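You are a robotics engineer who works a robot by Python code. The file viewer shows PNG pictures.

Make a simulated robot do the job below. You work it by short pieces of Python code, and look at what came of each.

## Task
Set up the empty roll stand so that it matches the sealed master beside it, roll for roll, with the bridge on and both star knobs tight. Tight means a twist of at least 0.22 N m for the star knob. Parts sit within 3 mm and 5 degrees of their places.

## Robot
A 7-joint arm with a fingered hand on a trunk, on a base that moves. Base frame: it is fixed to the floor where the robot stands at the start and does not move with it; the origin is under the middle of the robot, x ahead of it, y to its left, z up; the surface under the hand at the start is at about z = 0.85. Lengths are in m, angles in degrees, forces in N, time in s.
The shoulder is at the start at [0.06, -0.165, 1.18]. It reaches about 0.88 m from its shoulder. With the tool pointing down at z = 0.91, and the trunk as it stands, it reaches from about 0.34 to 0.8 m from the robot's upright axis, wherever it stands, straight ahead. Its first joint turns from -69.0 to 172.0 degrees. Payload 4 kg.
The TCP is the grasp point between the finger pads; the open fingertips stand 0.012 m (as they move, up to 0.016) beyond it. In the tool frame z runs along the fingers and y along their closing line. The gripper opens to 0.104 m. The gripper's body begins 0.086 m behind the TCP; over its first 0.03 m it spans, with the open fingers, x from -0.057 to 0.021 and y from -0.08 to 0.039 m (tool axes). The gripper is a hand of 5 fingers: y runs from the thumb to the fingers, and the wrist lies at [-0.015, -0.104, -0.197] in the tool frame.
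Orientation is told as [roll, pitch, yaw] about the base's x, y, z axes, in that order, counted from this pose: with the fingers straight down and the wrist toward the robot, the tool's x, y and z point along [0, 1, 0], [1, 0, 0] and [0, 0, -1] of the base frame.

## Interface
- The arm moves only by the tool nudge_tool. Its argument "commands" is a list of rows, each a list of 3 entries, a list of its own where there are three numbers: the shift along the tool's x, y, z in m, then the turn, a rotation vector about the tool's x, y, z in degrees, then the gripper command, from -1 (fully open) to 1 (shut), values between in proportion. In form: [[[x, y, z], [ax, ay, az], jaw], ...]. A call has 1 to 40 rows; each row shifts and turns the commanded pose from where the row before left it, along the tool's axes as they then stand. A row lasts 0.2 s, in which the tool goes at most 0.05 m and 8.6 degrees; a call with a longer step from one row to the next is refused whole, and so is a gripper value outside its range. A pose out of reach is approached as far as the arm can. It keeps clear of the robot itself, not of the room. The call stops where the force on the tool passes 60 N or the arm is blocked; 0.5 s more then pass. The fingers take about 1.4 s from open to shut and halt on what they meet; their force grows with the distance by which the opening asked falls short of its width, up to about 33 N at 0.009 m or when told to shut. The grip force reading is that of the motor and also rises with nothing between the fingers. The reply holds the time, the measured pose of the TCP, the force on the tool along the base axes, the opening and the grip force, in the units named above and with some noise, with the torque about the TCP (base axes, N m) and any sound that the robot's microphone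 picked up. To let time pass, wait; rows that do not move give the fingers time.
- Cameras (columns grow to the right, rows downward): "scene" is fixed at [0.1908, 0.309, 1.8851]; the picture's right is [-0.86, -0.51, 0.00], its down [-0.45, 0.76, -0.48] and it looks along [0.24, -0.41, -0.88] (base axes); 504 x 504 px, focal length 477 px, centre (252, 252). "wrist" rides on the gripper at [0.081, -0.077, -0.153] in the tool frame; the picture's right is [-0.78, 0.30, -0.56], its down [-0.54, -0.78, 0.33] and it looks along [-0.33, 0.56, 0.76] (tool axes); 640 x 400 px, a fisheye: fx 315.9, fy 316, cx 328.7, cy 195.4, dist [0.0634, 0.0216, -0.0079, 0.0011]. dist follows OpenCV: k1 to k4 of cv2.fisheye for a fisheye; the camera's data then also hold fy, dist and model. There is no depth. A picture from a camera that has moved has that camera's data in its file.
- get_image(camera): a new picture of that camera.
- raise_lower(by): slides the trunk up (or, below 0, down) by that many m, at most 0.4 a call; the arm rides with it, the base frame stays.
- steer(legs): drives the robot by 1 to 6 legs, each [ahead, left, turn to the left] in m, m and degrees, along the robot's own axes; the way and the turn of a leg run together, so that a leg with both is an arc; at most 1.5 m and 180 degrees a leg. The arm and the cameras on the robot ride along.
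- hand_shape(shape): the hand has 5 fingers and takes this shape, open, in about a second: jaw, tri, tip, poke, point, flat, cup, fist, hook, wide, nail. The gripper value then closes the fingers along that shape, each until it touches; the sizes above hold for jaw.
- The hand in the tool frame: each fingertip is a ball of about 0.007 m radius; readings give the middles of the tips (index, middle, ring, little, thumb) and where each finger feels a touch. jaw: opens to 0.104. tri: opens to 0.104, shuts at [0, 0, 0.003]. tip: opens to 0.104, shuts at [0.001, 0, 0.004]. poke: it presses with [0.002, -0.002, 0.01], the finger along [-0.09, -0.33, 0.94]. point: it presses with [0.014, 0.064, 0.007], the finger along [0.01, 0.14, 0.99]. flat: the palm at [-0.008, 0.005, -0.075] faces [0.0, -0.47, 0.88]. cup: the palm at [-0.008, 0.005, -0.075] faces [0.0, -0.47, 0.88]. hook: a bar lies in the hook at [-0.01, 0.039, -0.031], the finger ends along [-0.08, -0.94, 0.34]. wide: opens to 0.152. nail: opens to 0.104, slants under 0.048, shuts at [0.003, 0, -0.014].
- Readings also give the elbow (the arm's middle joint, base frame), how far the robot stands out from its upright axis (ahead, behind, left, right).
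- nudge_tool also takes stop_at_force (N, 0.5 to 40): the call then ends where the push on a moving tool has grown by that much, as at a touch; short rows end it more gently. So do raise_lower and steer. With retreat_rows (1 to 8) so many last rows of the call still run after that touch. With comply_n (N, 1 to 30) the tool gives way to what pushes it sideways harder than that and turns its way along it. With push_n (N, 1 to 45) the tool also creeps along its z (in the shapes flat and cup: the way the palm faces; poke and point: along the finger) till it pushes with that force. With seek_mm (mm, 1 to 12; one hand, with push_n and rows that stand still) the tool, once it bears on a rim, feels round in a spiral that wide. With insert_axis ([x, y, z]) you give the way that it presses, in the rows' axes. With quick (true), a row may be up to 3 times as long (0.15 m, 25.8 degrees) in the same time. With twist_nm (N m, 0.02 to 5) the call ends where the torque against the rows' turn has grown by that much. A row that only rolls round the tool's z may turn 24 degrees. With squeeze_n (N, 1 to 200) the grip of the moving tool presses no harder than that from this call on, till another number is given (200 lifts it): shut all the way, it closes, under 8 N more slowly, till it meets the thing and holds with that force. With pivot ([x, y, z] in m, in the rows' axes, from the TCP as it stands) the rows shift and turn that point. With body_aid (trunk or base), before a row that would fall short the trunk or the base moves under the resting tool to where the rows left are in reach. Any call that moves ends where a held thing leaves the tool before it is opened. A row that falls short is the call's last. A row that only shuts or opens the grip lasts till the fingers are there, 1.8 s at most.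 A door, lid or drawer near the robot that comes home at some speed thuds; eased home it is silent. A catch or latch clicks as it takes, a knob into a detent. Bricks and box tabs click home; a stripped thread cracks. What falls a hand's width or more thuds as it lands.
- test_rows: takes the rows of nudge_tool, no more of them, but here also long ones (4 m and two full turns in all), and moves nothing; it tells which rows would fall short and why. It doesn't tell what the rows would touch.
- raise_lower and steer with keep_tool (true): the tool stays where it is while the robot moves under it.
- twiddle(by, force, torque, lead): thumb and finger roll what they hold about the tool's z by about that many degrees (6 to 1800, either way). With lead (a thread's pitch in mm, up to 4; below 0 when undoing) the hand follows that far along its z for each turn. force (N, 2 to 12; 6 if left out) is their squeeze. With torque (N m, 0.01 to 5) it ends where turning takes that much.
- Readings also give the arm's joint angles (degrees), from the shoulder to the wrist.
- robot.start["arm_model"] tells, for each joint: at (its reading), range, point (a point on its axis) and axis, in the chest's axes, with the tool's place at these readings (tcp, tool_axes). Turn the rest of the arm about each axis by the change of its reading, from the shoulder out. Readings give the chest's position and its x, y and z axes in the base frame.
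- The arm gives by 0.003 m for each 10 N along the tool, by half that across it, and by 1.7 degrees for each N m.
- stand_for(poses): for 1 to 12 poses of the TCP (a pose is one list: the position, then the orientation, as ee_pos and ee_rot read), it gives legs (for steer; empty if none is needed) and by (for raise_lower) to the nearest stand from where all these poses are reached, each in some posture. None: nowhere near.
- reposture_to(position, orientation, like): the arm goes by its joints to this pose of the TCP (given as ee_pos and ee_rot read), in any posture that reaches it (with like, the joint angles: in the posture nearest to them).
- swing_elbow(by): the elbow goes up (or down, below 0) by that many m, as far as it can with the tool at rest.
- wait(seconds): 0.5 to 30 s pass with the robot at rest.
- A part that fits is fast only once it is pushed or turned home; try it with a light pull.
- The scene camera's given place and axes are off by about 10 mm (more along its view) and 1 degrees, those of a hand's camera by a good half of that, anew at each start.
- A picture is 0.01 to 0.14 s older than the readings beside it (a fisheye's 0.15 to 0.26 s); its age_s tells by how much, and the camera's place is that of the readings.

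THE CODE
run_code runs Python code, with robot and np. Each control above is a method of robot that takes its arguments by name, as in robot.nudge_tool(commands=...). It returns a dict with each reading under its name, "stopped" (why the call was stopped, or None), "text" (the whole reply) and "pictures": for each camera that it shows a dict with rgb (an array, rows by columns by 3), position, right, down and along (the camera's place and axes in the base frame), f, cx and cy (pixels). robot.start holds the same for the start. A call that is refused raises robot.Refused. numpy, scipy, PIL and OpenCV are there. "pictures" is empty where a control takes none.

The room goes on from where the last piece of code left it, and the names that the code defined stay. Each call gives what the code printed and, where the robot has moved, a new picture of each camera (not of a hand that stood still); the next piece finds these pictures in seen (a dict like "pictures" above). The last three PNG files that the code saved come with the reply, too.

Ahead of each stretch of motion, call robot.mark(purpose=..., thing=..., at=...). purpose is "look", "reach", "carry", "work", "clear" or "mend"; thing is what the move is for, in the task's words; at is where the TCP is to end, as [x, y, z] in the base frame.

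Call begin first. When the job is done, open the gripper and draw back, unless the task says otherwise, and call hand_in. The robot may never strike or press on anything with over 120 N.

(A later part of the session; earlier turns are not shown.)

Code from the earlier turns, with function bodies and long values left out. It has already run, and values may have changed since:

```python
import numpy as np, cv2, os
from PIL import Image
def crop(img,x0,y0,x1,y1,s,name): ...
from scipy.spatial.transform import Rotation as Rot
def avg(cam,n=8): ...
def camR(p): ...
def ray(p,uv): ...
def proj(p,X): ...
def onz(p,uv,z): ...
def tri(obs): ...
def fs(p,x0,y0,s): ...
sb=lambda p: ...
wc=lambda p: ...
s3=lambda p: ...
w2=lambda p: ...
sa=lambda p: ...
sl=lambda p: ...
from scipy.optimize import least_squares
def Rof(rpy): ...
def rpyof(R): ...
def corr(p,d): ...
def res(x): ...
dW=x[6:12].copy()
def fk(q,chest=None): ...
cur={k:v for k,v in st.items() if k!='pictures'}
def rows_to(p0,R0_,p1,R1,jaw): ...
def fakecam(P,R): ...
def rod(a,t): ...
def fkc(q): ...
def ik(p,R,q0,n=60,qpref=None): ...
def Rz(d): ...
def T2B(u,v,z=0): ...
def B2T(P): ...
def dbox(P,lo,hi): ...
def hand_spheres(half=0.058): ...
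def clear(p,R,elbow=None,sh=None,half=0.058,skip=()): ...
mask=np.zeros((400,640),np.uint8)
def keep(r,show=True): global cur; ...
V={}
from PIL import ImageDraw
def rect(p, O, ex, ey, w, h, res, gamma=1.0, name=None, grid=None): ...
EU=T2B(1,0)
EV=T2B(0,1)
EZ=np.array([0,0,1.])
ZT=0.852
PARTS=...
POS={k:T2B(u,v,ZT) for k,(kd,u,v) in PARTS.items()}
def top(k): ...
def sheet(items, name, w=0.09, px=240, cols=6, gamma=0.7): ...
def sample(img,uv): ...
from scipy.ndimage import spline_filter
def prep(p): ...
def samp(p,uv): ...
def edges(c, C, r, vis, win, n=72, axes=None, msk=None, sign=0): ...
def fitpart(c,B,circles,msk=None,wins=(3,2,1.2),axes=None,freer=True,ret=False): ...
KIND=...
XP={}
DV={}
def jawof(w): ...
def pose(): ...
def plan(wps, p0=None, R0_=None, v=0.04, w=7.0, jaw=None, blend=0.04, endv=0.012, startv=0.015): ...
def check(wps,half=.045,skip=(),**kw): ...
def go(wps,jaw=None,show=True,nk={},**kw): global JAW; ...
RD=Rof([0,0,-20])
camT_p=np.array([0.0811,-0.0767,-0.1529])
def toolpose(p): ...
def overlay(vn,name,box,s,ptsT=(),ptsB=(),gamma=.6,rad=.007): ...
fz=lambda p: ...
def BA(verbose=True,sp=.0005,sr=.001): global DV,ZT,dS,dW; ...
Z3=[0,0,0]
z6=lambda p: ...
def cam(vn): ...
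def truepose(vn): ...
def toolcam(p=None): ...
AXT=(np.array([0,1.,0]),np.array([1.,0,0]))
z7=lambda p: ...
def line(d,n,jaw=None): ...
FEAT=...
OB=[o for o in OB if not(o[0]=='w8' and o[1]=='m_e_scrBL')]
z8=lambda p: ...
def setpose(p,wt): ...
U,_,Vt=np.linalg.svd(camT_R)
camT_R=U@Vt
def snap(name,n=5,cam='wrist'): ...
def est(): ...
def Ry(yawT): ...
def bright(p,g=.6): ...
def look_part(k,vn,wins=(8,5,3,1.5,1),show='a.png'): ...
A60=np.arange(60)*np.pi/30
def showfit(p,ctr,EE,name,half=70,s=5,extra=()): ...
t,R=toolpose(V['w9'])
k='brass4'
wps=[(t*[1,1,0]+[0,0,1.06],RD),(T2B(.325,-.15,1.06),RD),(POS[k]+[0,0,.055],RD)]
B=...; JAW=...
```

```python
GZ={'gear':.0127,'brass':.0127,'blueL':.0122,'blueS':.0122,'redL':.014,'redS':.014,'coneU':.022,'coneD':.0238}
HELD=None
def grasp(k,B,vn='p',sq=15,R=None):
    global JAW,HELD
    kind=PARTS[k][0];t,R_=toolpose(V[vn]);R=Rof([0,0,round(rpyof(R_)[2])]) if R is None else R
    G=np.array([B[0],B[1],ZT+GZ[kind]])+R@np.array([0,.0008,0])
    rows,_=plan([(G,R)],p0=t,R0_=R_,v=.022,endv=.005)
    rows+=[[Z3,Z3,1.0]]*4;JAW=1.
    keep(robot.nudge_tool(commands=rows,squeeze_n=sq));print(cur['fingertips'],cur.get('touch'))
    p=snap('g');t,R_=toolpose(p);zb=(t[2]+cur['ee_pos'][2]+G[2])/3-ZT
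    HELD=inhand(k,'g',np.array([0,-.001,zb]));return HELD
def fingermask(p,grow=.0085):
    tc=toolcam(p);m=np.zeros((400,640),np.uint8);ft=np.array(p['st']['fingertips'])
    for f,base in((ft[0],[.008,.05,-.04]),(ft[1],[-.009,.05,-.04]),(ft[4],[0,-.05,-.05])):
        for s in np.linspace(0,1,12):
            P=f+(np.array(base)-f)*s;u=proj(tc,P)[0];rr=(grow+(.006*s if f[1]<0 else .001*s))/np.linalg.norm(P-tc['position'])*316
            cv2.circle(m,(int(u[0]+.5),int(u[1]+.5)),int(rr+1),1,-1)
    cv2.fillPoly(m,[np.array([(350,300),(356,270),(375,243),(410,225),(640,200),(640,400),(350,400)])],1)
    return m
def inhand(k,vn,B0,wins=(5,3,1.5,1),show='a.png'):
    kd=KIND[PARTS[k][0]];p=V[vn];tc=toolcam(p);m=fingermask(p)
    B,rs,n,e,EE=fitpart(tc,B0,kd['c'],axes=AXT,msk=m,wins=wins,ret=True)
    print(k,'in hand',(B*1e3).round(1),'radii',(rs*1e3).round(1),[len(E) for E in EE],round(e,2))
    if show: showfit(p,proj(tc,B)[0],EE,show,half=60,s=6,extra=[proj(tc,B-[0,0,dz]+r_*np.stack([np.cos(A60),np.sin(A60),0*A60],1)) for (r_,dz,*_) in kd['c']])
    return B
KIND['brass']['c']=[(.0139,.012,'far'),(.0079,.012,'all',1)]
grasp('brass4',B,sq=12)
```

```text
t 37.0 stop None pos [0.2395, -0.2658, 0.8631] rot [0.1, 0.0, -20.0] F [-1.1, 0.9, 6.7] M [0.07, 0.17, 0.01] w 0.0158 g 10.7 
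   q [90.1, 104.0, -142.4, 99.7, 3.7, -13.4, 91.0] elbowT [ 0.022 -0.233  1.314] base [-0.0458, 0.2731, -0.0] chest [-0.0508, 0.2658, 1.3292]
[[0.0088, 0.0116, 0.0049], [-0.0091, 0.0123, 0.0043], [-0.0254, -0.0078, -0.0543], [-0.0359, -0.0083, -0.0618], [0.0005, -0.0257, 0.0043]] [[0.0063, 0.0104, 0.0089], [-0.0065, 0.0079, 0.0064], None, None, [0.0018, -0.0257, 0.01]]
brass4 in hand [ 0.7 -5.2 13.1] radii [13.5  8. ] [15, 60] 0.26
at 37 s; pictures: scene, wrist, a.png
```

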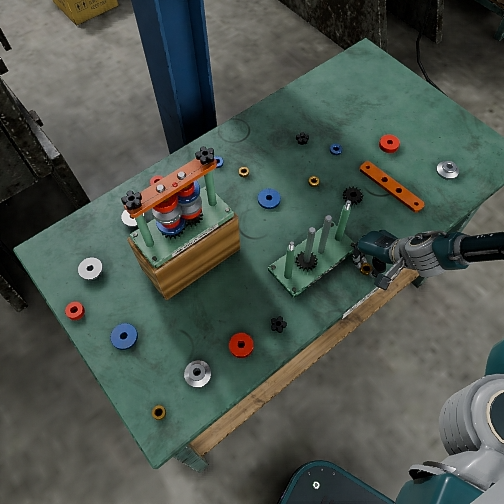

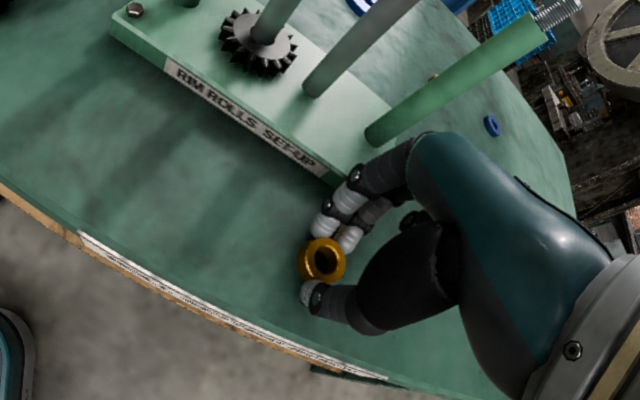

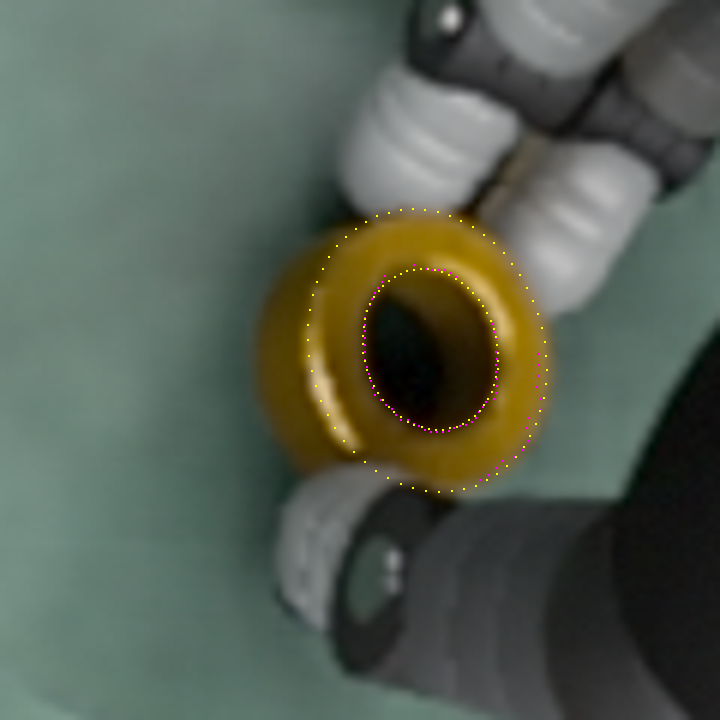

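```python
def localise(vn,feats=None,wins=None,verbose=True):
    p=V[vn];DV.pop(vn,None);m=fingermask(p)|mask*0
    for it in range(2):
        c=cam(vn);obs=[]
        for k,cc in FEAT.items():
            if feats and k not in feats: continue
            u=proj(c,XP[k])[0]
            if not(6<u[0]<634 and 6<u[1]<394) or m[int(u[1]),int(u[0])]: continue
            # coarse: template of a disc, then rim fit
            w=.026;res=.0004;im=np.asarray(rect(c,XP[k],-EV,EU,w,w,res)).astype(np.float32).mean(2);n=im.shape[0]
            yy,xx=np.mgrid[-17:18,-17:18]*res;rr=np.hypot(xx,yy);T=np.where(rr<cc[0][0],1.,0)*(-cc[0][3]);T=T.astype(np.float32)
            S=cv2.matchTemplate(im,T,cv2.TM_CCOEFF_NORMED);j,i=np.unravel_index(S.argmax(),S.shape);h=(S.shape[0]-1)/2
            B0=XP[k]-EV*(i-h)*res-EU*(j-h)*res
            B,rs,n_,e=fitpart(c,B0,cc,wins=(1.5,1,1))
            if n_>40 and e<.35 and S.max()>.45: obs.append((k,proj(c,B)[0]))
        X=np.array([XP[k] for k,_ in obs]);UV=np.array([u for _,u in obs]);lite={k:p[k] for k in p if k not in('rgb','rgbf','spl','st','r')}
        f=lambda d:np.r_[((proj(corr(lite,dW+d),X)-UV)/.25).ravel(),d[:3]/.0015,d[3:]/.0015]
        s=least_squares(f,np.zeros(6),loss='soft_l1',x_scale=1e-3);DV[vn]=s.x
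    if verbose: print('localise',[k for k,_ in obs],'res px',np.abs(f(s.x)[:-6]).max().round(1)*.25,'shift',((truepose(vn)[0]-toolpose(p)[0])*1e3).round(1))
    return obs
SHT={'L':XP['shL'].copy(),'R':XP['shL']-EV*.0483}
def carry(k,side,via,yawT=0,gap=.010,jaw=None,vn='g',blend=.03,half=.03):
    t,R_=toolpose(V[vn]) if vn else pose();R=Ry(yawT);goal=SHT[side]+[0,0,gap]-R@HELD
    wps=via+[(goal+[0,0,.018],R),(goal,R)]
    if not check(wps,half=half,skip=('stacks','plate'),p0=t,R0_=R_,blend=blend,endv=.006,startv=.01): return False
    robot.mark(purpose='carry',thing=NAMEOF[PARTS[k][0]]+' onto the '+{'L':'left','R':'right'}[side]+' shaft',at=[float(a) for a in SHT[side]-[0,0,.032]])
    go(wps,p0=t,R0_=R_,blend=blend,endv=.006,startv=.01);print(cur['fingertips'],cur.get('touch'));return True
def aim(k,side):
    global HELD
    snap('h');localise('h');HELD=inhand(k,'h',HELD);tv,Rv=truepose('h')
    s=Rv.T@(SHT[side]-tv);dn=Rv.T@[0,0,-1.];gap=(s-HELD)@dn;off=s-HELD-gap*dn
    print('gap',round(gap*1e3,1),'offset',(off*1e3).round(1),'tilt',rpyof(Rv).round(2));return off,gap,dn,tv
NAMEOF={'gear':'gear','brass':'brass spacer','blueL':'big blue roll','blueS':'small blue roll','redL':'big red roll','redS':'small red roll','coneU':'steel cone roll, wide side up','coneD':'steel cone roll, wide side down','knob':'star knob'}
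t,_=toolpose(V['g'])
if carry('brass4','L',[(t*[1,1,0]+[0,0,1.065],RD)]): A=aim('brass4','L')
```

```text
12 rows; clear ('stand', (0.006, 'hand')) ; every row is in reach
t 39.9 stop None pos [0.3712, -0.2052, 1.0403] rot [0.1, 0.2, -20.6] F [0.1, -0.2, 0.1] M [0.0, -0.02, -0.03] w 0.0158 g 12.1 
   q [15.1, 106.3, -45.3, 113.8, 53.3, -31.8, 64.9] elbowT [ 0.078 -0.21   1.412] base [-0.0458, 0.2731, -0.0] chest [-0.0496, 0.2663, 1.3286]
[[0.0079, 0.0124, 0.0042], [-0.0091, 0.0123, 0.0043], [-0.0237, -0.0039, -0.0659], [-0.0374, -0.0046, -0.0705], [-0.0001, -0.0224, 0.0032]] [[0.0073, 0.0094, 0.0036], [-0.0071, 0.009, 0.004], None, None, [0.0003, -0.0165, 0.0032]]
localise ['m_e_postLtop', 'm_e_scrBL', 'm_e_scrFL', 'e_scrFR'] res px 0.25 shift [ 0.8 -0.3 -1.3]
brass4 in hand [ 1.6 -5.9 13.1] radii [15.   9.7] [12, 26] 0.28
gap 8.8 offset [ 0.8 -2.   0. ] tilt [  0.24   0.13 -20.54]
at 40 s; pictures: scene, wrist, a.png
```

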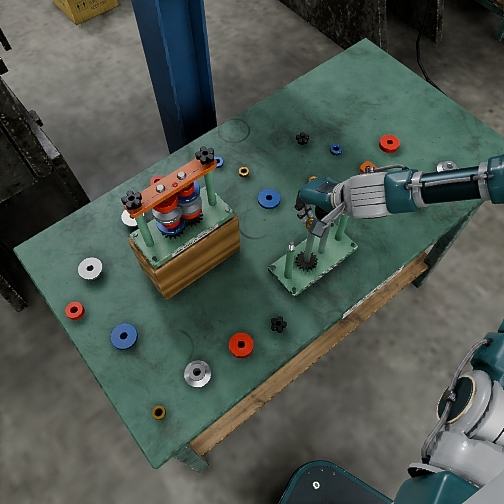

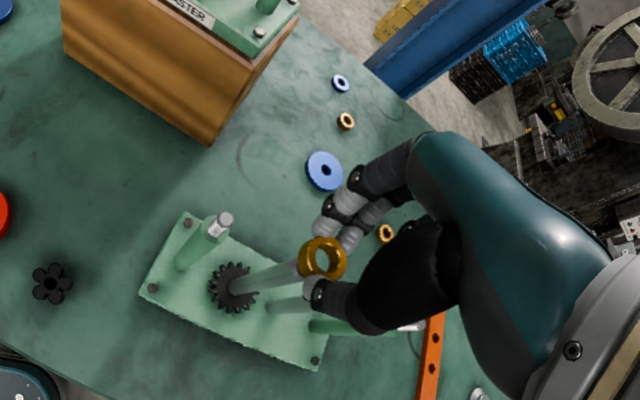

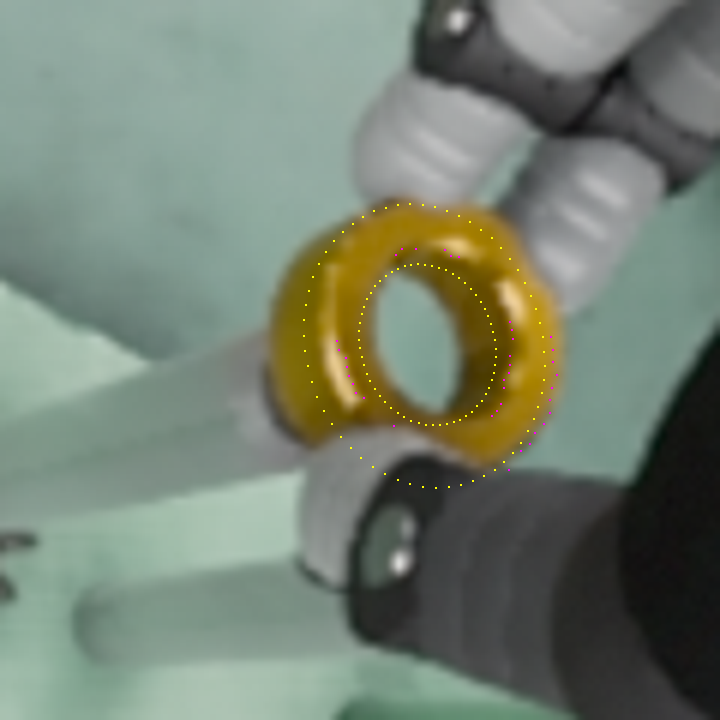

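```python
def keyimg(p,kind):
    I=p['rgbf'].astype(float);r,g,b=I[...,0],I[...,1],I[...,2];s=r+g+b+30
    if kind=='brass': K=np.clip((r-b)/s*600,0,200)
    elif kind.startswith('blue'): K=np.clip((b-r)/s*300+(b-g)/s*600,0,120)
    elif kind.startswith('red'): K=np.clip((r-g)/s*500,-20,150)
    elif kind in('gear','knob'): K=-np.clip(np.sqrt(g*128),0,150)
    else: K=-np.clip((g-r)/s*2000,-10,150)
    q=dict(p);S=spline_filter(K,3)/np.sqrt(3);q['spl']=np.stack([S]*3,2);return q
nearA=lambda a,s:s>.55
farA=lambda a,s:s<-.55
RB=.0077
def silh(kind):
    h=KIND[kind]['h'];r=KIND[kind]['r'];c=.001
    lens=[(RB,h-c,nearA,1),(RB,c,farA,1)] if h<.015 else []
    if kind=='gear': return lens
    if kind=='coneU': return [(r,h-.0005,'far',-1),(r,h-.0075,'near',-1)]
    if kind=='coneD': return [(r,.0075,'far',-1),(r,.0005,'near',-1)]
    return [(r,h-c*.5,'far',-1),(r,c*.5,'near',-1)]+lens
KIND['brass']['r']=.0139
def inhand(k,vn,B0,wins=(6,4,2,1.5,1),show='a.png',air=True,circ=None,key=True):
    kind=PARTS[k][0];p=V[vn];tc=toolcam(keyimg(p,kind) if key else p);m=fingermask(p,grow=.007)
    cc=circ or (silh(kind) if air else silh(kind)[:2])
    B,rs,n,e,EE=fitpart(tc,B0,cc,axes=AXT,msk=m,wins=wins,ret=True)
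    print(k,'in hand',(B*1e3).round(1),'radii',(rs*1e3).round(1),[len(E) for E in EE],round(e,2))
    if show: showfit(p,proj(tc,B-[0,0,.006])[0],EE,show,half=65,s=6,extra=[proj(tc,B-[0,0,c_[1]]+r_*np.stack([np.cos(A60),np.sin(A60),0*A60],1)) for c_,r_ in zip(cc,rs)])
    return B
HELD=inhand('brass4','h',np.array([0,-.004,.0131]))
tv,Rv=truepose('h');s=Rv.T@(SHT['L']-tv);print(s)
```

```text
brass4 in hand [-0.2 -3.6 13.1] radii [13.8 13.6  8.4  8.9] [18, 20, 23, 23] 0.18
[ 0.0024 -0.0079  0.022 ]
at 40 s; pictures: a.png
```

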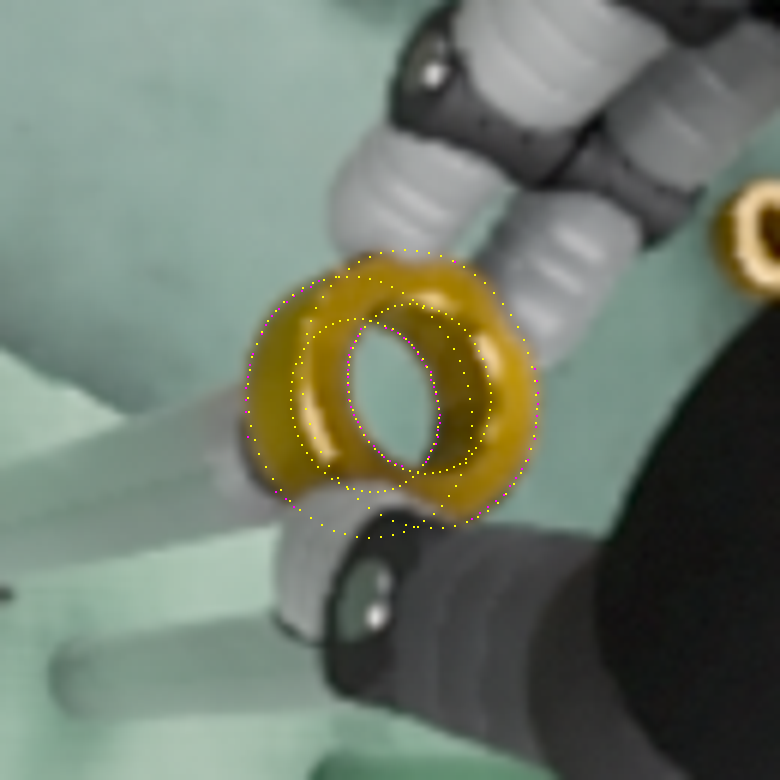

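```python
def insert(off,gap,dn,tv,zend=0.985,stop=5):
    tot=tv[2]-zend;a=max(min(gap-.004,.006),0)
    n0=1 if np.linalg.norm(off)<.003 else 2
    rows=line(off+dn*a,n0)+line(dn*.009,3);rest=tot-a-.009;rows+=line(dn*rest,int(np.ceil(rest/.005)))
    r=keep(robot.nudge_tool(commands=rows,stop_at_force=stop));print(r['fingertips'],r.get('touch'))
    snap('i',3);return r['stopped'] is None
def aim(k,side,**kw):
    global HELD
    snap('h');localise('h');HELD=inhand(k,'h',HELD,**kw);return aim2(side)
def aim2(side):
    tv,Rv=truepose('h')
    s=Rv.T@(SHT[side]-tv);dn=Rv.T@[0,0,-1.];gap=(s-HELD)@dn;off=s-HELD-gap*dn
    print('gap',round(gap*1e3,1),'offset',(off*1e3).round(1),'tilt',rpyof(Rv).round(2));return off,gap,dn,tv
ok=insert(*aim2('L'))
```

```text
gap 8.9 offset [ 2.7 -4.3  0. ] tilt [  0.24   0.13 -20.54]
t 43.0 stop None pos [0.3678, -0.2012, 0.9846] rot [0.2, 0.1, -20.6] F [2.8, -0.4, 0.7] M [0.0, 0.0, 0.02] w 0.0157 g 11.9 
   q [15.5, 99.7, -50.8, 111.4, 40.8, -31.2, 72.4] elbowT [ 0.09  -0.216  1.374] base [-0.0458, 0.2731, -0.0] chest [-0.0489, 0.2654, 1.3297]
[[0.0087, 0.0137, 0.0034], [-0.0097, 0.0137, 0.0037], [-0.0237, -0.0039, -0.0659], [-0.0374, -0.0046, -0.0705], [-0.0013, -0.0206, 0.0023]] [[0.0077, 0.0093, 0.0037], [-0.0068, 0.0094, 0.0045], None, None, [-0.0006, -0.016, 0.003]]
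at 43 s; pictures: scene, wrist
```

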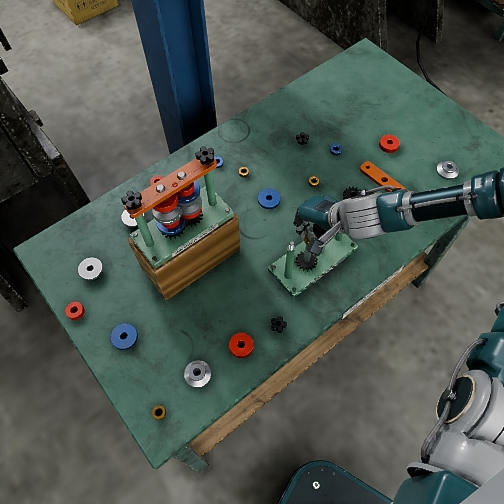

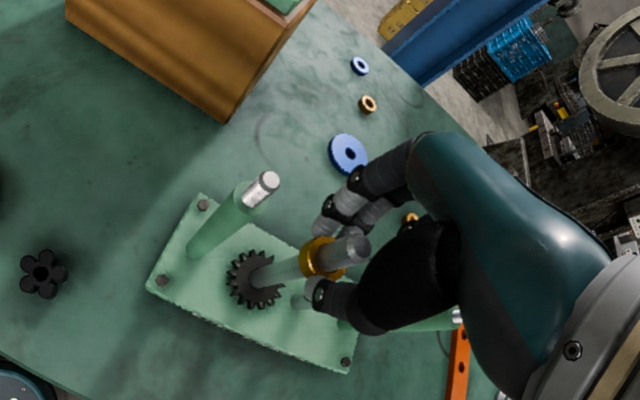

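```python
localise('i');tv,Rv=truepose('i');print('shaft in tool',(Rv.T@(SHT['L']-tv)*1e3).round(1));inhand('brass4','i',HELD,air=False,show=None)
def release(k,side,w,zup=1.065,then=(),jaw2=None):
    global JAW
    t,R_=pose();JAW=jawof(w)
    robot.mark(purpose='clear',thing=NAMEOF[PARTS[k][0]]+' on the '+{'L':'left','R':'right'}[side]+' shaft',at=[float(t[0]),float(t[1]),zup])
    rows,_=plan([(t*[1,1,0]+[0,0,zup],R_)],p0=t,R0_=R_,v=.035,endv=.02)
    r=keep(robot.nudge_tool(commands=[[Z3,Z3,JAW]]+rows));print([l for l in r['text'].split('\n') if 'sound' in l or 'heard' in l])
    return r
release('brass4','L',.04)
snap('r');crop(bright(V['r']),120,170,380,380,4,'b.png')
```

```text
localise ['m_e_postLtop', 'm_e_scrBL', 'm_e_scrFL'] res px 0.15 shift [ 1.  -0.2  1.9]
shaft in tool [  0.5  -3.5 -30.8]
brass4 in hand [-0.2 -3.4 13.1] radii [13.8 13.2] [11, 26] 0.19
t 46.2 stop None pos [0.3676, -0.2018, 1.0634] rot [0.3, 0.2, -20.5] F [-0.6, 0.9, -0.7] M [-0.03, 0.01, 0.0] w 0.04 g 0.0 
   q [15.9, 110.0, -44.5, 115.9, 57.4, -31.7, 63.5] elbowT [ 0.068 -0.205  1.433] base [-0.0458, 0.2731, -0.0] chest [-0.0488, 0.2657, 1.3295]
[]
at 46 s; pictures: scene, wrist, b.png
```

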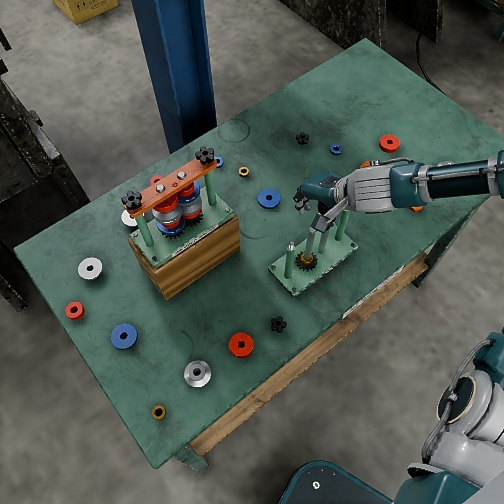

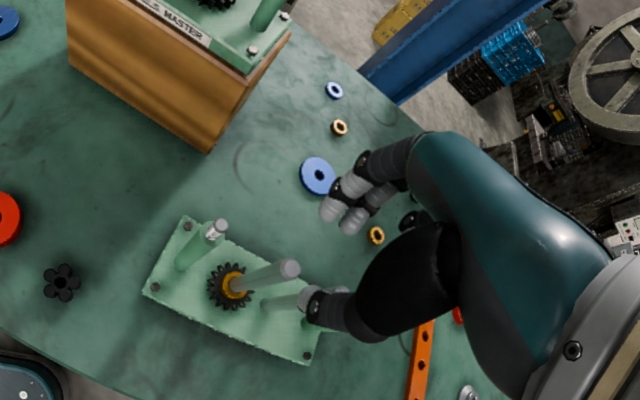

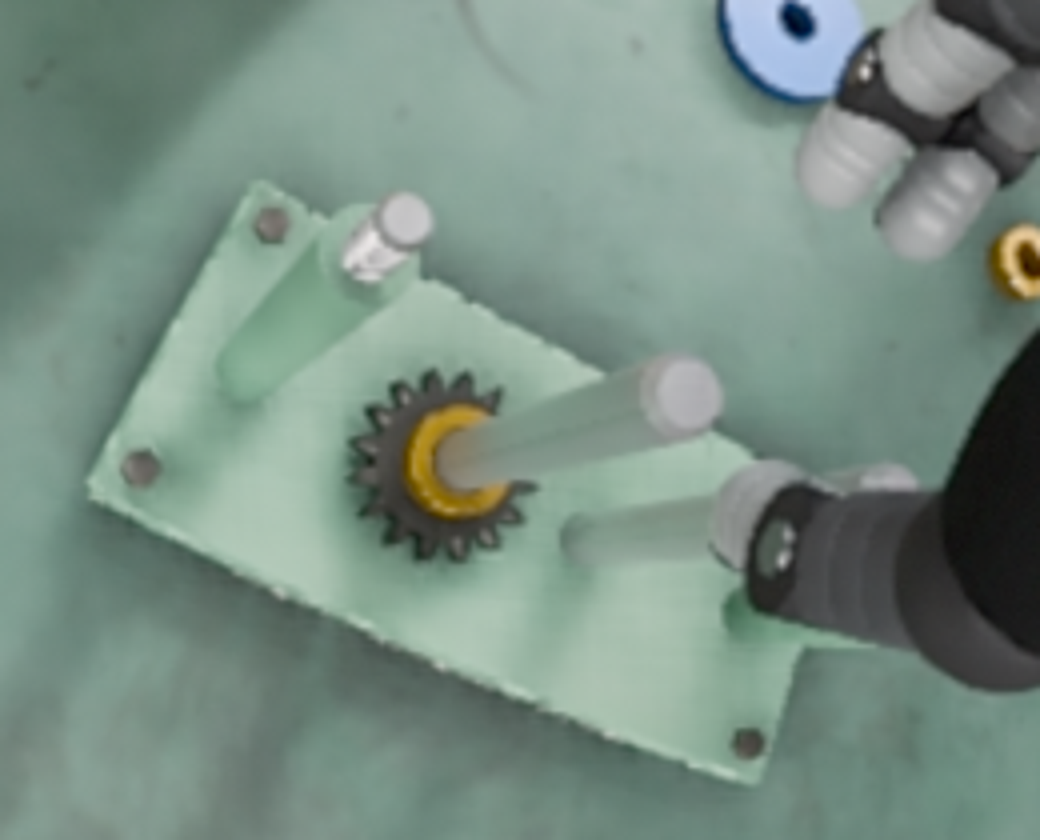

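```python
ZP=0.8665
def phase(c,C,ex,ey,amin=None,rs=(.0225,.0235,.0245),msk=None,name=None):
    a=np.radians(np.arange(0,360,1.));out=[]
    I=np.mean([samp(c,proj(c,C+r_*(np.cos(a)[:,None]*ex+np.sin(a)[:,None]*ey))).mean(1) for r_ in rs],0)
    ok=np.ones(360,bool)
    if msk is not None:
        u=proj(c,C+.0235*(np.cos(a)[:,None]*ex+np.sin(a)[:,None]*ey)).round().astype(int);ok=msk[u[:,1],u[:,0]]==0
    for s in range(0,360,45):
        i=np.arange(s,s+45)%360
        if ok[i].all():
            z=np.sum(-(I[i]-I[i].mean())*np.exp(16j*a[i]));out.append((s,round(np.degrees(np.angle(z))/16%22.5,1),round(abs(z)/45,1)))
    return out
localise('r');c=cam('r')
print(phase(c,SHT['L']*[1,1,0]+[0,0,ZP+.006],EU,EV))
rect(c,SHT['L']*[1,1,0]+[0,0,ZP+.006],-EV,EU,.08,.08,.00012,.6,'a.png',grid=.01)
XP['studR']=T2B(.4123,-.1692,1.024);SHT['R']=T2B(.4122,-.1112,SHT['L'][2])
k='gear2'
robot.mark(purpose='reach',thing='gear for the right shaft',at=[float(a) for a in POS[k]+[0,0,.013]])
d=T2B(.035,-.255);keep(robot.steer(legs=[[float(d[0]),float(d[1]),0]]))
print(B2T(cur['ee_pos']),B2T(POS[k]))
check([(POS[k]+[0,0,.055],Ry(25))],half=.047)
```

```text
localise ['m_e_postLtop', 'm_e_scrBL', 'm_e_scrFL', 'e_scrFR'] res px 0.225 shift [ 0.9 -0.3  0. ]
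[(0, np.float64(12.1), np.float64(10.8)), (45, np.float64(13.7), np.float64(11.0)), (90, np.float64(17.1), np.float64(1.7)), (135, np.float64(9.8), np.float64(6.4)), (180, np.float64(8.3), np.float64(3.7)), (225, np.float64(11.5), np.float64(2.0)), (270, np.float64(10.1), np.float64(5.3)), (315, np.float64(9.6), np.float64(4.9))]
t 49.0 stop None pos [0.3148, -0.452, 1.0636] rot [0.2, 0.0, -20.4] F [-0.7, -0.1, 0.3] M [0.0, 0.01, -0.02] w 0.04 g 0.0 
   q [15.9, 110.1, -44.4, 116.0, 57.4, -31.7, 63.5] elbowT [ 0.107 -0.46   1.435] base [-0.1021, 0.0177, 0.3] chest [-0.1034, 0.0139, 1.3286]
[ 0.4504 -0.3171  1.0636] [ 0.4848 -0.2932  0.8496]
7 rows; clear ('stand', (0.046, 'cam')) ; every row is in reach
at 49 s; pictures: scene, wrist, a.png
```

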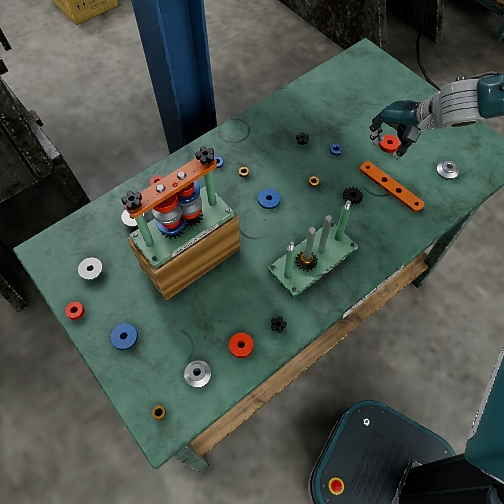

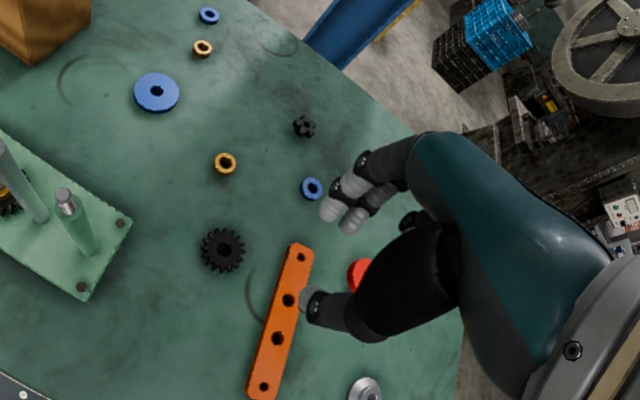

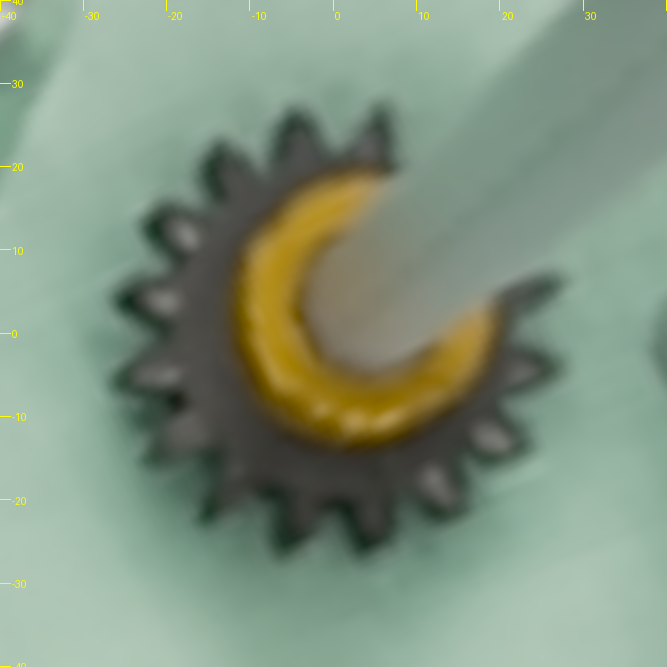

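```python
snap('w10',8);c=cam('w10')
for k in 'blueL2 brass2 blueS1 brass3 blueS2'.split():
    kd=KIND[PARTS[k][0]];B,rs,n,e=fitpart(c,POS[k],kd['c'],wins=(3,2,1.5,1));print(k,(B2T(B-POS[k])*1000).round(1),(rs*1000).round(1),n,round(e,2));OB.append(('w10',k,proj(c,B+[0,0,kd['h']])[0],.3))
for k,cc in(('studR',FEAT['m_e_postLtop']),('e_scrFR',FEAT['e_scrFR'])):
    B,rs,n,e=fitpart(c,XP[k],cc,wins=(4,3,2,1));print(k,(B2T(B-XP[k])*1000).round(1),(rs*1000).round(1),n,round(e,2));OB.append(('w10',k,proj(c,B)[0],.3))
OB.append(('s','studR',sa((592,552)),.5))
for i,(uw,us) in enumerate([((301,257.5),(707,343)),((288.5,300.5),(807,416)),((277.5,338.5),(894,482)),((264,386.5),(999,562))]):
    k='br%d'%i;XP[k]=onz(cam('s1'),sa(us),.862)[0];r_=.0055 if i in(0,3) else .008
    for vn in('w10','s1'):
        c=cam(vn);B,rs,n,e=fitpart(c,XP[k] if vn=='s1' else onz(c,uw,.862)[0],[(r_,0,'all',1)],wins=(2,1.5,1));print(k,vn,B2T(B),rs,n,round(e,2));OB.append((vn,k,proj(c,B)[0],.3))
BA(verbose=False,sp=.0012,sr=.0012)
print({k:B2T(XP[k]).round(4).tolist() for k in ('m_e_postLtop','shL','studR','br0','br1','br2','br3')},DV['w10'])
c=cam('w10');B=look_part('gear2','w10',wins=(3,2,1),show=None)
ph=phase(c,B+[0,0,.006],EU,EV);print([(a,float(b),float(c_)) for a,b,c_ in ph])
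rect(c,B+[0,0,.006],-EV,EU,.08,.08,.00012,.6,'a.png',grid=.01)
```

```text
blueL2 [-0.4 -1.   0. ] [29.7  7.4] 139 0.18
brass2 [ 0.4 -1.5  0. ] [13.8  7. ] 108 0.21
blueS1 [ 0.2 -1.8  0. ] [16.5  6.9] 108 0.17
brass3 [-0.9 -1.5  0. ] [13.8  7.7] 108 0.11
blueS2 [ 0.1 -1.5  0. ] [16.8  7. ] 108 0.13
studR [-0.9  0.2  0. ] [3.7] 64 0.09
e_scrFR [-0.6  0.7  0. ] [5.1] 72 0.17
br0 w10 [ 0.5233 -0.3872  0.862 ] [0.0052] 72 0.33
br0 s1 [ 0.524  -0.3863  0.862 ] [0.0052] 72 0.11
br1 w10 [ 0.4653 -0.3913  0.862 ] [0.0081] 70 0.11
br1 s1 [ 0.4669 -0.3914  0.862 ] [0.008] 72 0.12
br2 w10 [ 0.4178 -0.3952  0.862 ] [0.0079] 70 0.4
br2 s1 [ 0.4186 -0.395   0.862 ] [0.008] 72 0.1
br3 w10 [ 0.3599 -0.3997  0.862 ] [0.0051] 72 0.1
br3 s1 [ 0.3613 -0.3991  0.862 ] [0.0055] 72 0.09
cost 33.4 n 108 dS [-0.4  -0.98 -0.41] [-1.1 -3.8 -9.3] dW [-0.41  0.41  0.12] [-2.1 -0.1  2.1] +- [0.11 0.14 0.12] [0.7 0.5 1.3] ZT 0.8496 0.0005
{'m_e_postLtop': [0.412, -0.005, 1.0244], 'shL': [0.4118, -0.063, 1.0172], 'studR': [0.4111, -0.1687, 1.0256], 'br0': [0.523, -0.3861, 0.8632], 'br1': [0.4641, -0.3882, 0.8675], 'br2': [0.4175, -0.3933, 0.8648], 'br3': [0.36, -0.3979, 0.8644]} [ 0.0003 -0.0004 -0.0003 -0.0004 -0.0004  0.0001]
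gear2 moved by [-0.6  0.4  0. ] radii [8.] 72 0.19
[(0, 20.5, 5.2), (45, 4.4, 6.1), (90, 4.5, 3.0), (135, 21.1, 7.4), (180, 21.7, 9.1), (225, 20.1, 3.4), (270, 3.2, 5.2), (315, 22.2, 5.0)]
at 49 s; pictures: a.png
```

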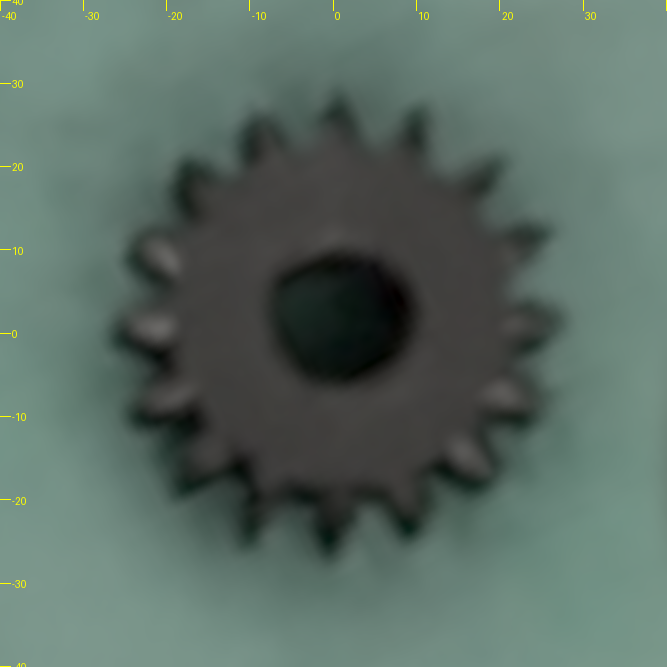

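```python
SHT={'L':T2B(.4118,-.063,1.0172),'R':T2B(.4116,-.1111,1.0172)}
k='gear2';t,R_=toolpose(V['w10'])
wps=[(POS[k]+[0,0,.05],Ry(11.5))]
if check(wps,half=.047,p0=t,R0_=R_):
    go(wps,jaw=jawof(.074),p0=t,R0_=R_);snap('p');B=look_part(k,'p',wins=(5,3,1.5,1))
    print([(a,float(b),float(c_)) for a,b,c_ in phase(cam('p'),B+[0,0,.006],EU,EV)])
```

```text
7 rows; clear ('stand', (0.021, 'cam')) ; every row is in reach
t 50.9 stop None pos [0.3548, -0.4443, 0.9001] rot [0.0, -0.2, -8.4] F [0.3, -1.2, -0.5] M [0.01, 0.02, -0.04] w 0.0746 g 0.0 
   q [11.5, 82.5, -45.5, 95.7, 45.9, -25.8, 46.5] elbowT [ 0.15  -0.46   1.275] base [-0.1023, 0.0175, 0.3] chest [-0.103, 0.0138, 1.3286]
gear2 moved by [ 0.6 -0.8  0. ] radii [8.1] 66 0.32
[(0, 22.4, 2.9), (45, 4.6, 17.2), (90, 4.0, 8.3), (135, 19.7, 8.1), (180, 18.8, 12.3), (225, 18.6, 14.5), (270, 21.6, 0.5), (315, 7.2, 0.2)]
at 51 s; pictures: scene, wrist, a.png
```

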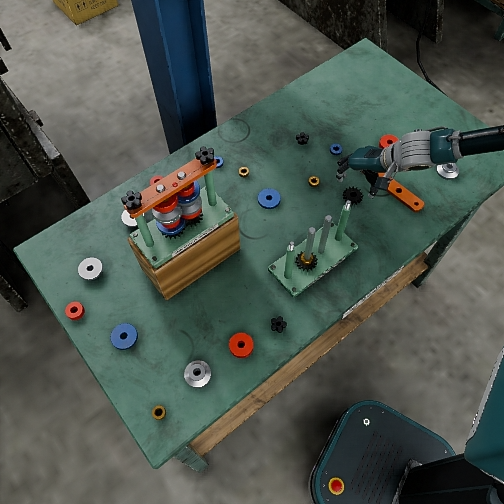

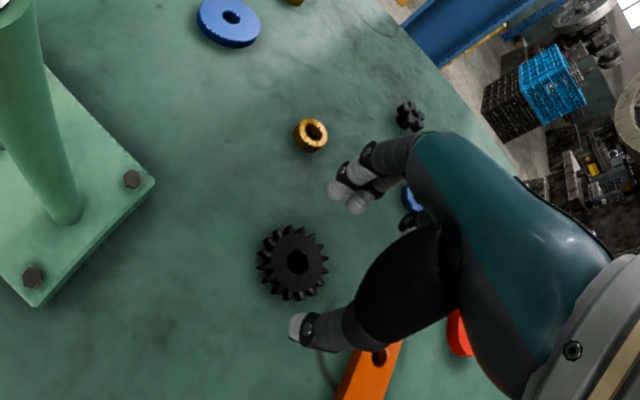

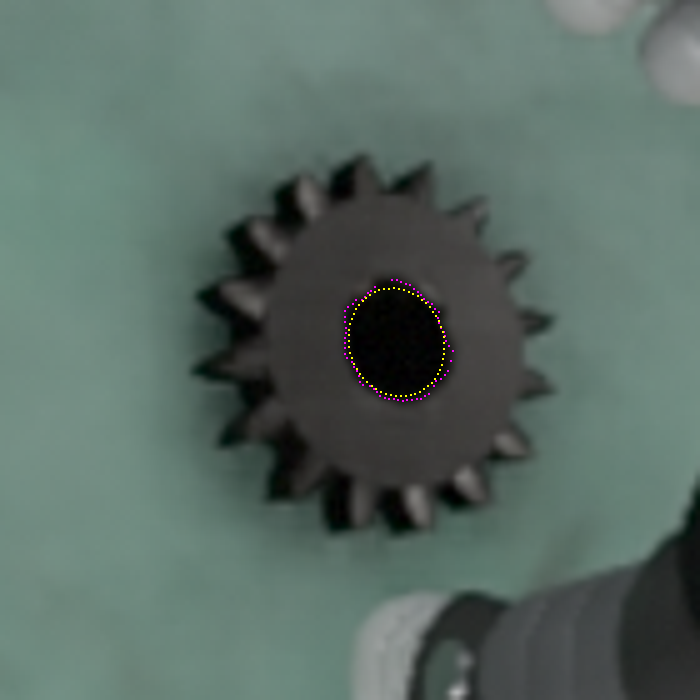

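```python
GZ.update(gear=.013,brass=.0137,blueL=.0124,blueS=.0130)
def grasp(k,B,vn='p',sq=15,R=None,fit=True):
    global JAW,HELD
    kind=PARTS[k][0];t,R_=toolpose(V[vn]);R=Rof([0,0,round(rpyof(R_)[2])]) if R is None else R
    G=np.array([B[0],B[1],ZT+GZ[kind]])+R@np.array([0,.001,0])
    rows,_=plan([(G,R)],p0=t,R0_=R_,v=.022,endv=.005)
    rows+=[[Z3,Z3,1.0]]*4;JAW=1.
    keep(robot.nudge_tool(commands=rows,squeeze_n=sq));print(cur['fingertips'],cur.get('touch'))
    p=snap('g');t,R_=toolpose(p);zb=(t[2]+cur['ee_pos'][2]+G[2])/3-ZT
    ft=np.array(cur['fingertips']);HELD=np.array([0,((ft[0,1]+ft[1,1])/2+ft[4,1])/2+.001,zb])
    tch=cur.get('touch') or [None]*5
    return tch[4] is not None and (tch[0] is not None or tch[1] is not None) and cur['grasp_force']>.6*sq
if grasp('gear2',B,R=Ry(11.5)):
    t,_=toolpose(V['g'])
    if carry('gear2','R',[(t*[1,1,0]+[0,0,1.07],Ry(11.5))],yawT=11.5,half=.035):
        A=aim('gear2','R')
        tv,Rv=truepose('h');C=tv+Rv@(HELD-[0,0,.006]);print([(a,float(b),float(c_)) for a,b,c_ in phase(cam('h'),C,EU,EV)])
        I=[rect(cam('h'),P,-EV,EU,.08,.08,.00012,.6,grid=.01) for P in(C,SHT['L']*[1,1,0]+[0,0,ZP+.006])]
        J=Image.new('RGB',(1334,667));J.paste(I[0],(0,0));J.paste(I[1],(667,0));J.save('b.png')
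```

```text
t 54.3 stop None pos [0.3563, -0.4409, 0.8625] rot [-0.3, 0.1, -8.4] F [0.6, 0.0, -0.1] M [0.01, -0.05, 0.02] w 0.0425 g 15.4 
   q [10.9, 77.0, -45.9, 91.0, 42.4, -25.0, 46.0] elbowT [ 0.151 -0.448  1.241] base [-0.1023, 0.0175, 0.3] chest [-0.1029, 0.0139, 1.3286]
[[0.0083, 0.0256, 0.0043], [-0.009, 0.0294, 0.0041], [-0.0252, -0.0071, -0.0637], [-0.0363, -0.0074, -0.0683], [0.0, -0.0309, 0.0029]] [[0.0088, 0.0217, 0.0036], [-0.0073, 0.025, 0.0042], None, None, [-0.0001, -0.0276, 0.0032]]
14 rows; clear ('stand', (0.015, 'cam')) ; every row is in reach
t 57.4 stop None pos [0.3523, -0.2482, 1.0404] rot [0.3, 0.3, -8.6] F [0.7, 1.3, -1.8] M [0.05, 0.01, 0.0] w 0.0419 g 14.8 
   q [23.1, 73.3, -34.6, 129.7, 39.8, -72.0, 61.0] elbowT [ 0.174 -0.436  1.234] base [-0.1023, 0.0175, 0.3] chest [-0.1025, 0.0131, 1.3288]
[[0.0083, 0.0256, 0.0043], [-0.009, 0.0294, 0.0041], [-0.0244, -0.0038, -0.0659], [-0.0369, -0.007, -0.0711], [0.0, -0.0309, 0.0029]] [[0.0079, 0.0228, 0.0045], [-0.0085, 0.0236, 0.0047], None, None, [0.0008, -0.0266, 0.0025]]
localise ['m_e_postLtop', 'm_e_scrFL', 'e_scrFR'] res px 0.6 shift [-1.1 -0.8  2.6]
gear2 in hand [-1.7 -2.  12.8] radii [8.4 8.8] [23, 23] 0.13
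gap 13.3 offset [ 4.4 -0.5  0. ] tilt [ 0.35  0.27 -8.56]
[(0, 16.5, 9.7), (45, 0.9, 17.4), (90, 21.5, 16.9), (135, 17.7, 7.1), (180, 20.0, 3.5), (225, 15.1, 11.6), (270, 2.6, 0.7), (315, 15.2, 2.1)]
at 57 s; pictures: scene, wrist, a.png, b.png
```

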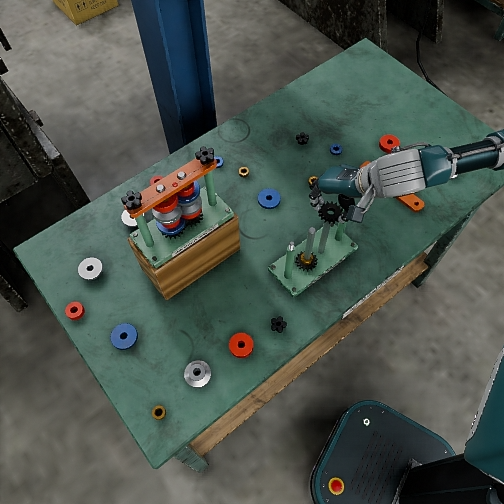

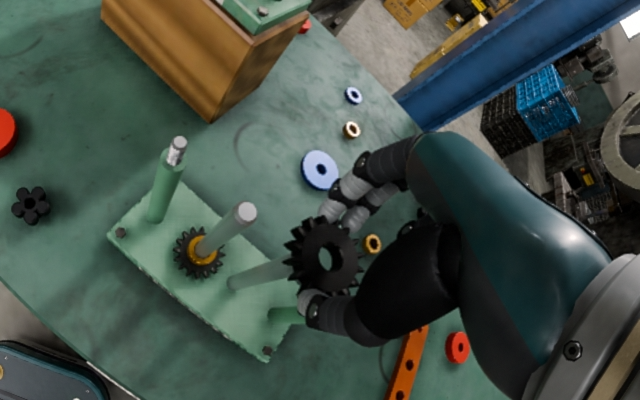

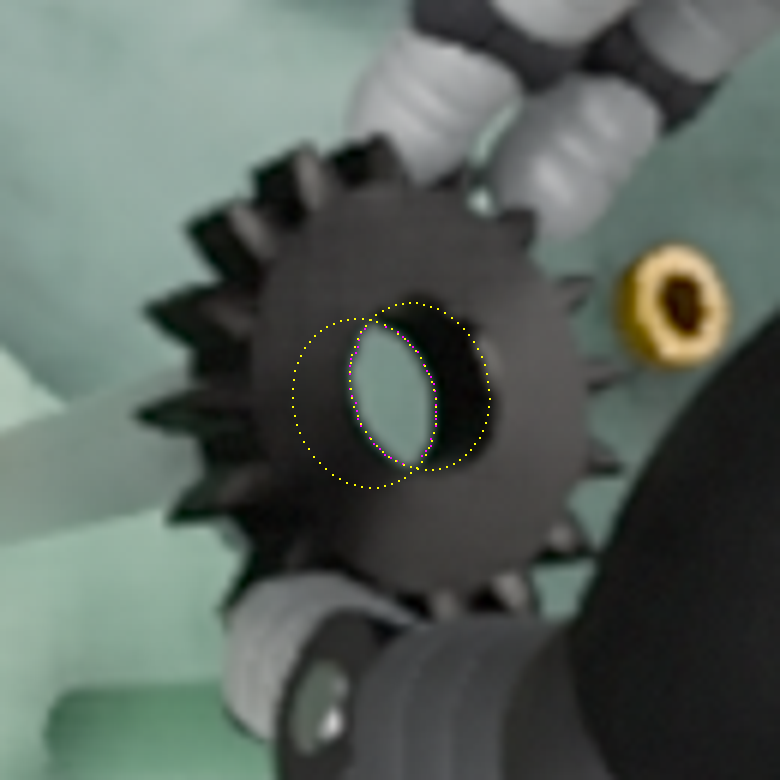

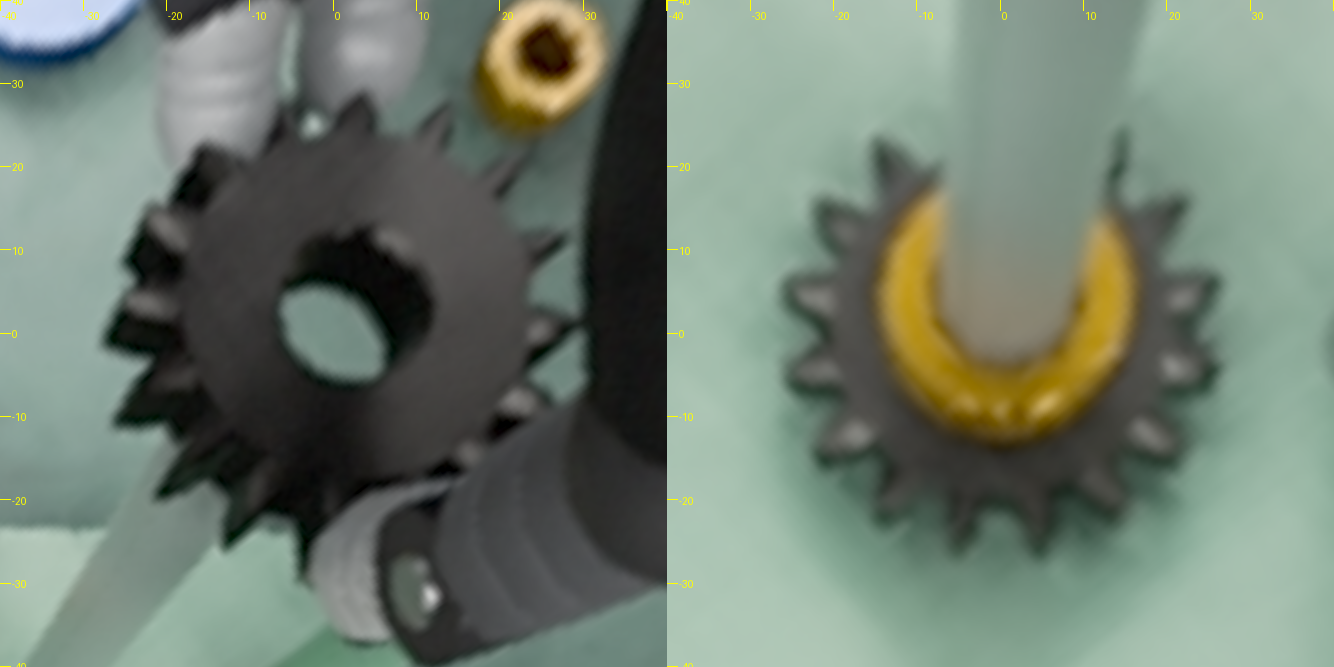

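```python
FEAT['shL']=[(.0063,0,'all',-1)]
def localise(vn,skip=(),verbose=True):
    p=V[vn];DV.pop(vn,None);m=fingermask(p);tc=toolcam(p)
    if JAW==1.: 
        u=proj(tc,[0,-.003,.006])[0];cv2.circle(m,(int(u[0]),int(u[1])),58,1,-1)
    for it in range(2):
        c=cam(vn);obs=[];inf=[]
        for k,cc in FEAT.items():
            if k in skip: continue
            u=proj(c,XP[k])[0]
            if not(6<u[0]<634 and 6<u[1]<394) or m[int(u[1]),int(u[0])]: continue
            w=.028 if it==0 else .022;res=.0004;im=np.asarray(rect(c,XP[k],-EV,EU,w,w,res)).astype(np.float32);im=im.mean(2) if 'scr' in k else im[...,0]+im[...,2]-im[...,1]
            yy,xx=np.mgrid[-20:21,-20:21]*res;rr=np.hypot(xx,yy);T=(np.where(rr<cc[0][0],1.,0)*(-cc[0][3])).astype(np.float32)
            S=cv2.matchTemplate(im,T,cv2.TM_CCOEFF_NORMED);j,i=np.unravel_index(S.argmax(),S.shape);h=(S.shape[0]-1)/2
            B0=XP[k]-EV*(i-h)*res-EU*(j-h)*res
            B,rs,n_,e=fitpart(c,B0,cc,wins=(2,1.5,1,1))
            if n_>45 and e<.3 and S.max()>.45 and abs(rs[0]-cc[0][0])<.0007: obs.append((k,proj(c,B)[0]))
        X=np.array([XP[k] for k,_ in obs]);UV=np.array([u for _,u in obs]);lite={k:p[k] for k in p if k not in('rgb','rgbf','spl','st','r')}
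        f=lambda d:np.r_[((proj(corr(lite,dW+d),X)-UV)/.25).ravel(),d[:3]/.0015,d[3:]/.0015]
        s=least_squares(f,np.zeros(6),loss='soft_l1',x_scale=1e-3);DV[vn]=s.x
    if verbose: print('localise',{k:(e*.25).round(1).tolist() for (k,_),e in zip(obs,f(s.x)[:-6].reshape(-1,2))},'shift',((truepose(vn)[0]-toolpose(p)[0])*1e3).round(1))
    return obs
obs=localise('h');A=aim2('R')
def standpts(c):
    pts_=[]
    for A_,r_,z1 in[(SHT['L'],.0072,1.016),(SHT['R'],.0072,1.016),(XP['m_e_postLtop'],.0085,1.0),(XP['studR'],.0085,1.0)]:
        d=(A_-c['position'])*[1,1,0];d/=np.linalg.norm(d);nn=np.cross(d,EZ)
        pts_+=[A_*[1,1,0]+[0,0,z]+s*r_*nn for z in np.arange(.867,z1,.004) for s in(1,-1)]
        pts_+=[A_*[1,1,0]+[0,0,z]+r_*np.array([np.cos(a),np.sin(a),0]) for z in(.867,z1) for a in np.arange(0,6.28,.3)]
    for k,cc in FEAT.items(): pts_+=[XP[k]+cc[0][0]*np.array([np.cos(a),np.sin(a),0]) for a in np.arange(0,6.28,.4)]
    return pts_
overlay('h','a.png',(100,125,370,370),5,ptsB=standpts(cam('h')))
```

```text
localise {'m_e_postLtop': [0.1, -0.0], 'm_e_scrFL': [-0.5, -0.6], 'e_scrFR': [0.2, -0.1], 'shL': [-0.0, 0.3]} shift [-1.3 -0.8  2.7]
gap 13.4 offset [ 4.5 -0.3  0. ] tilt [ 0.38  0.23 -8.57]
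at 57 s; pictures: a.png
```

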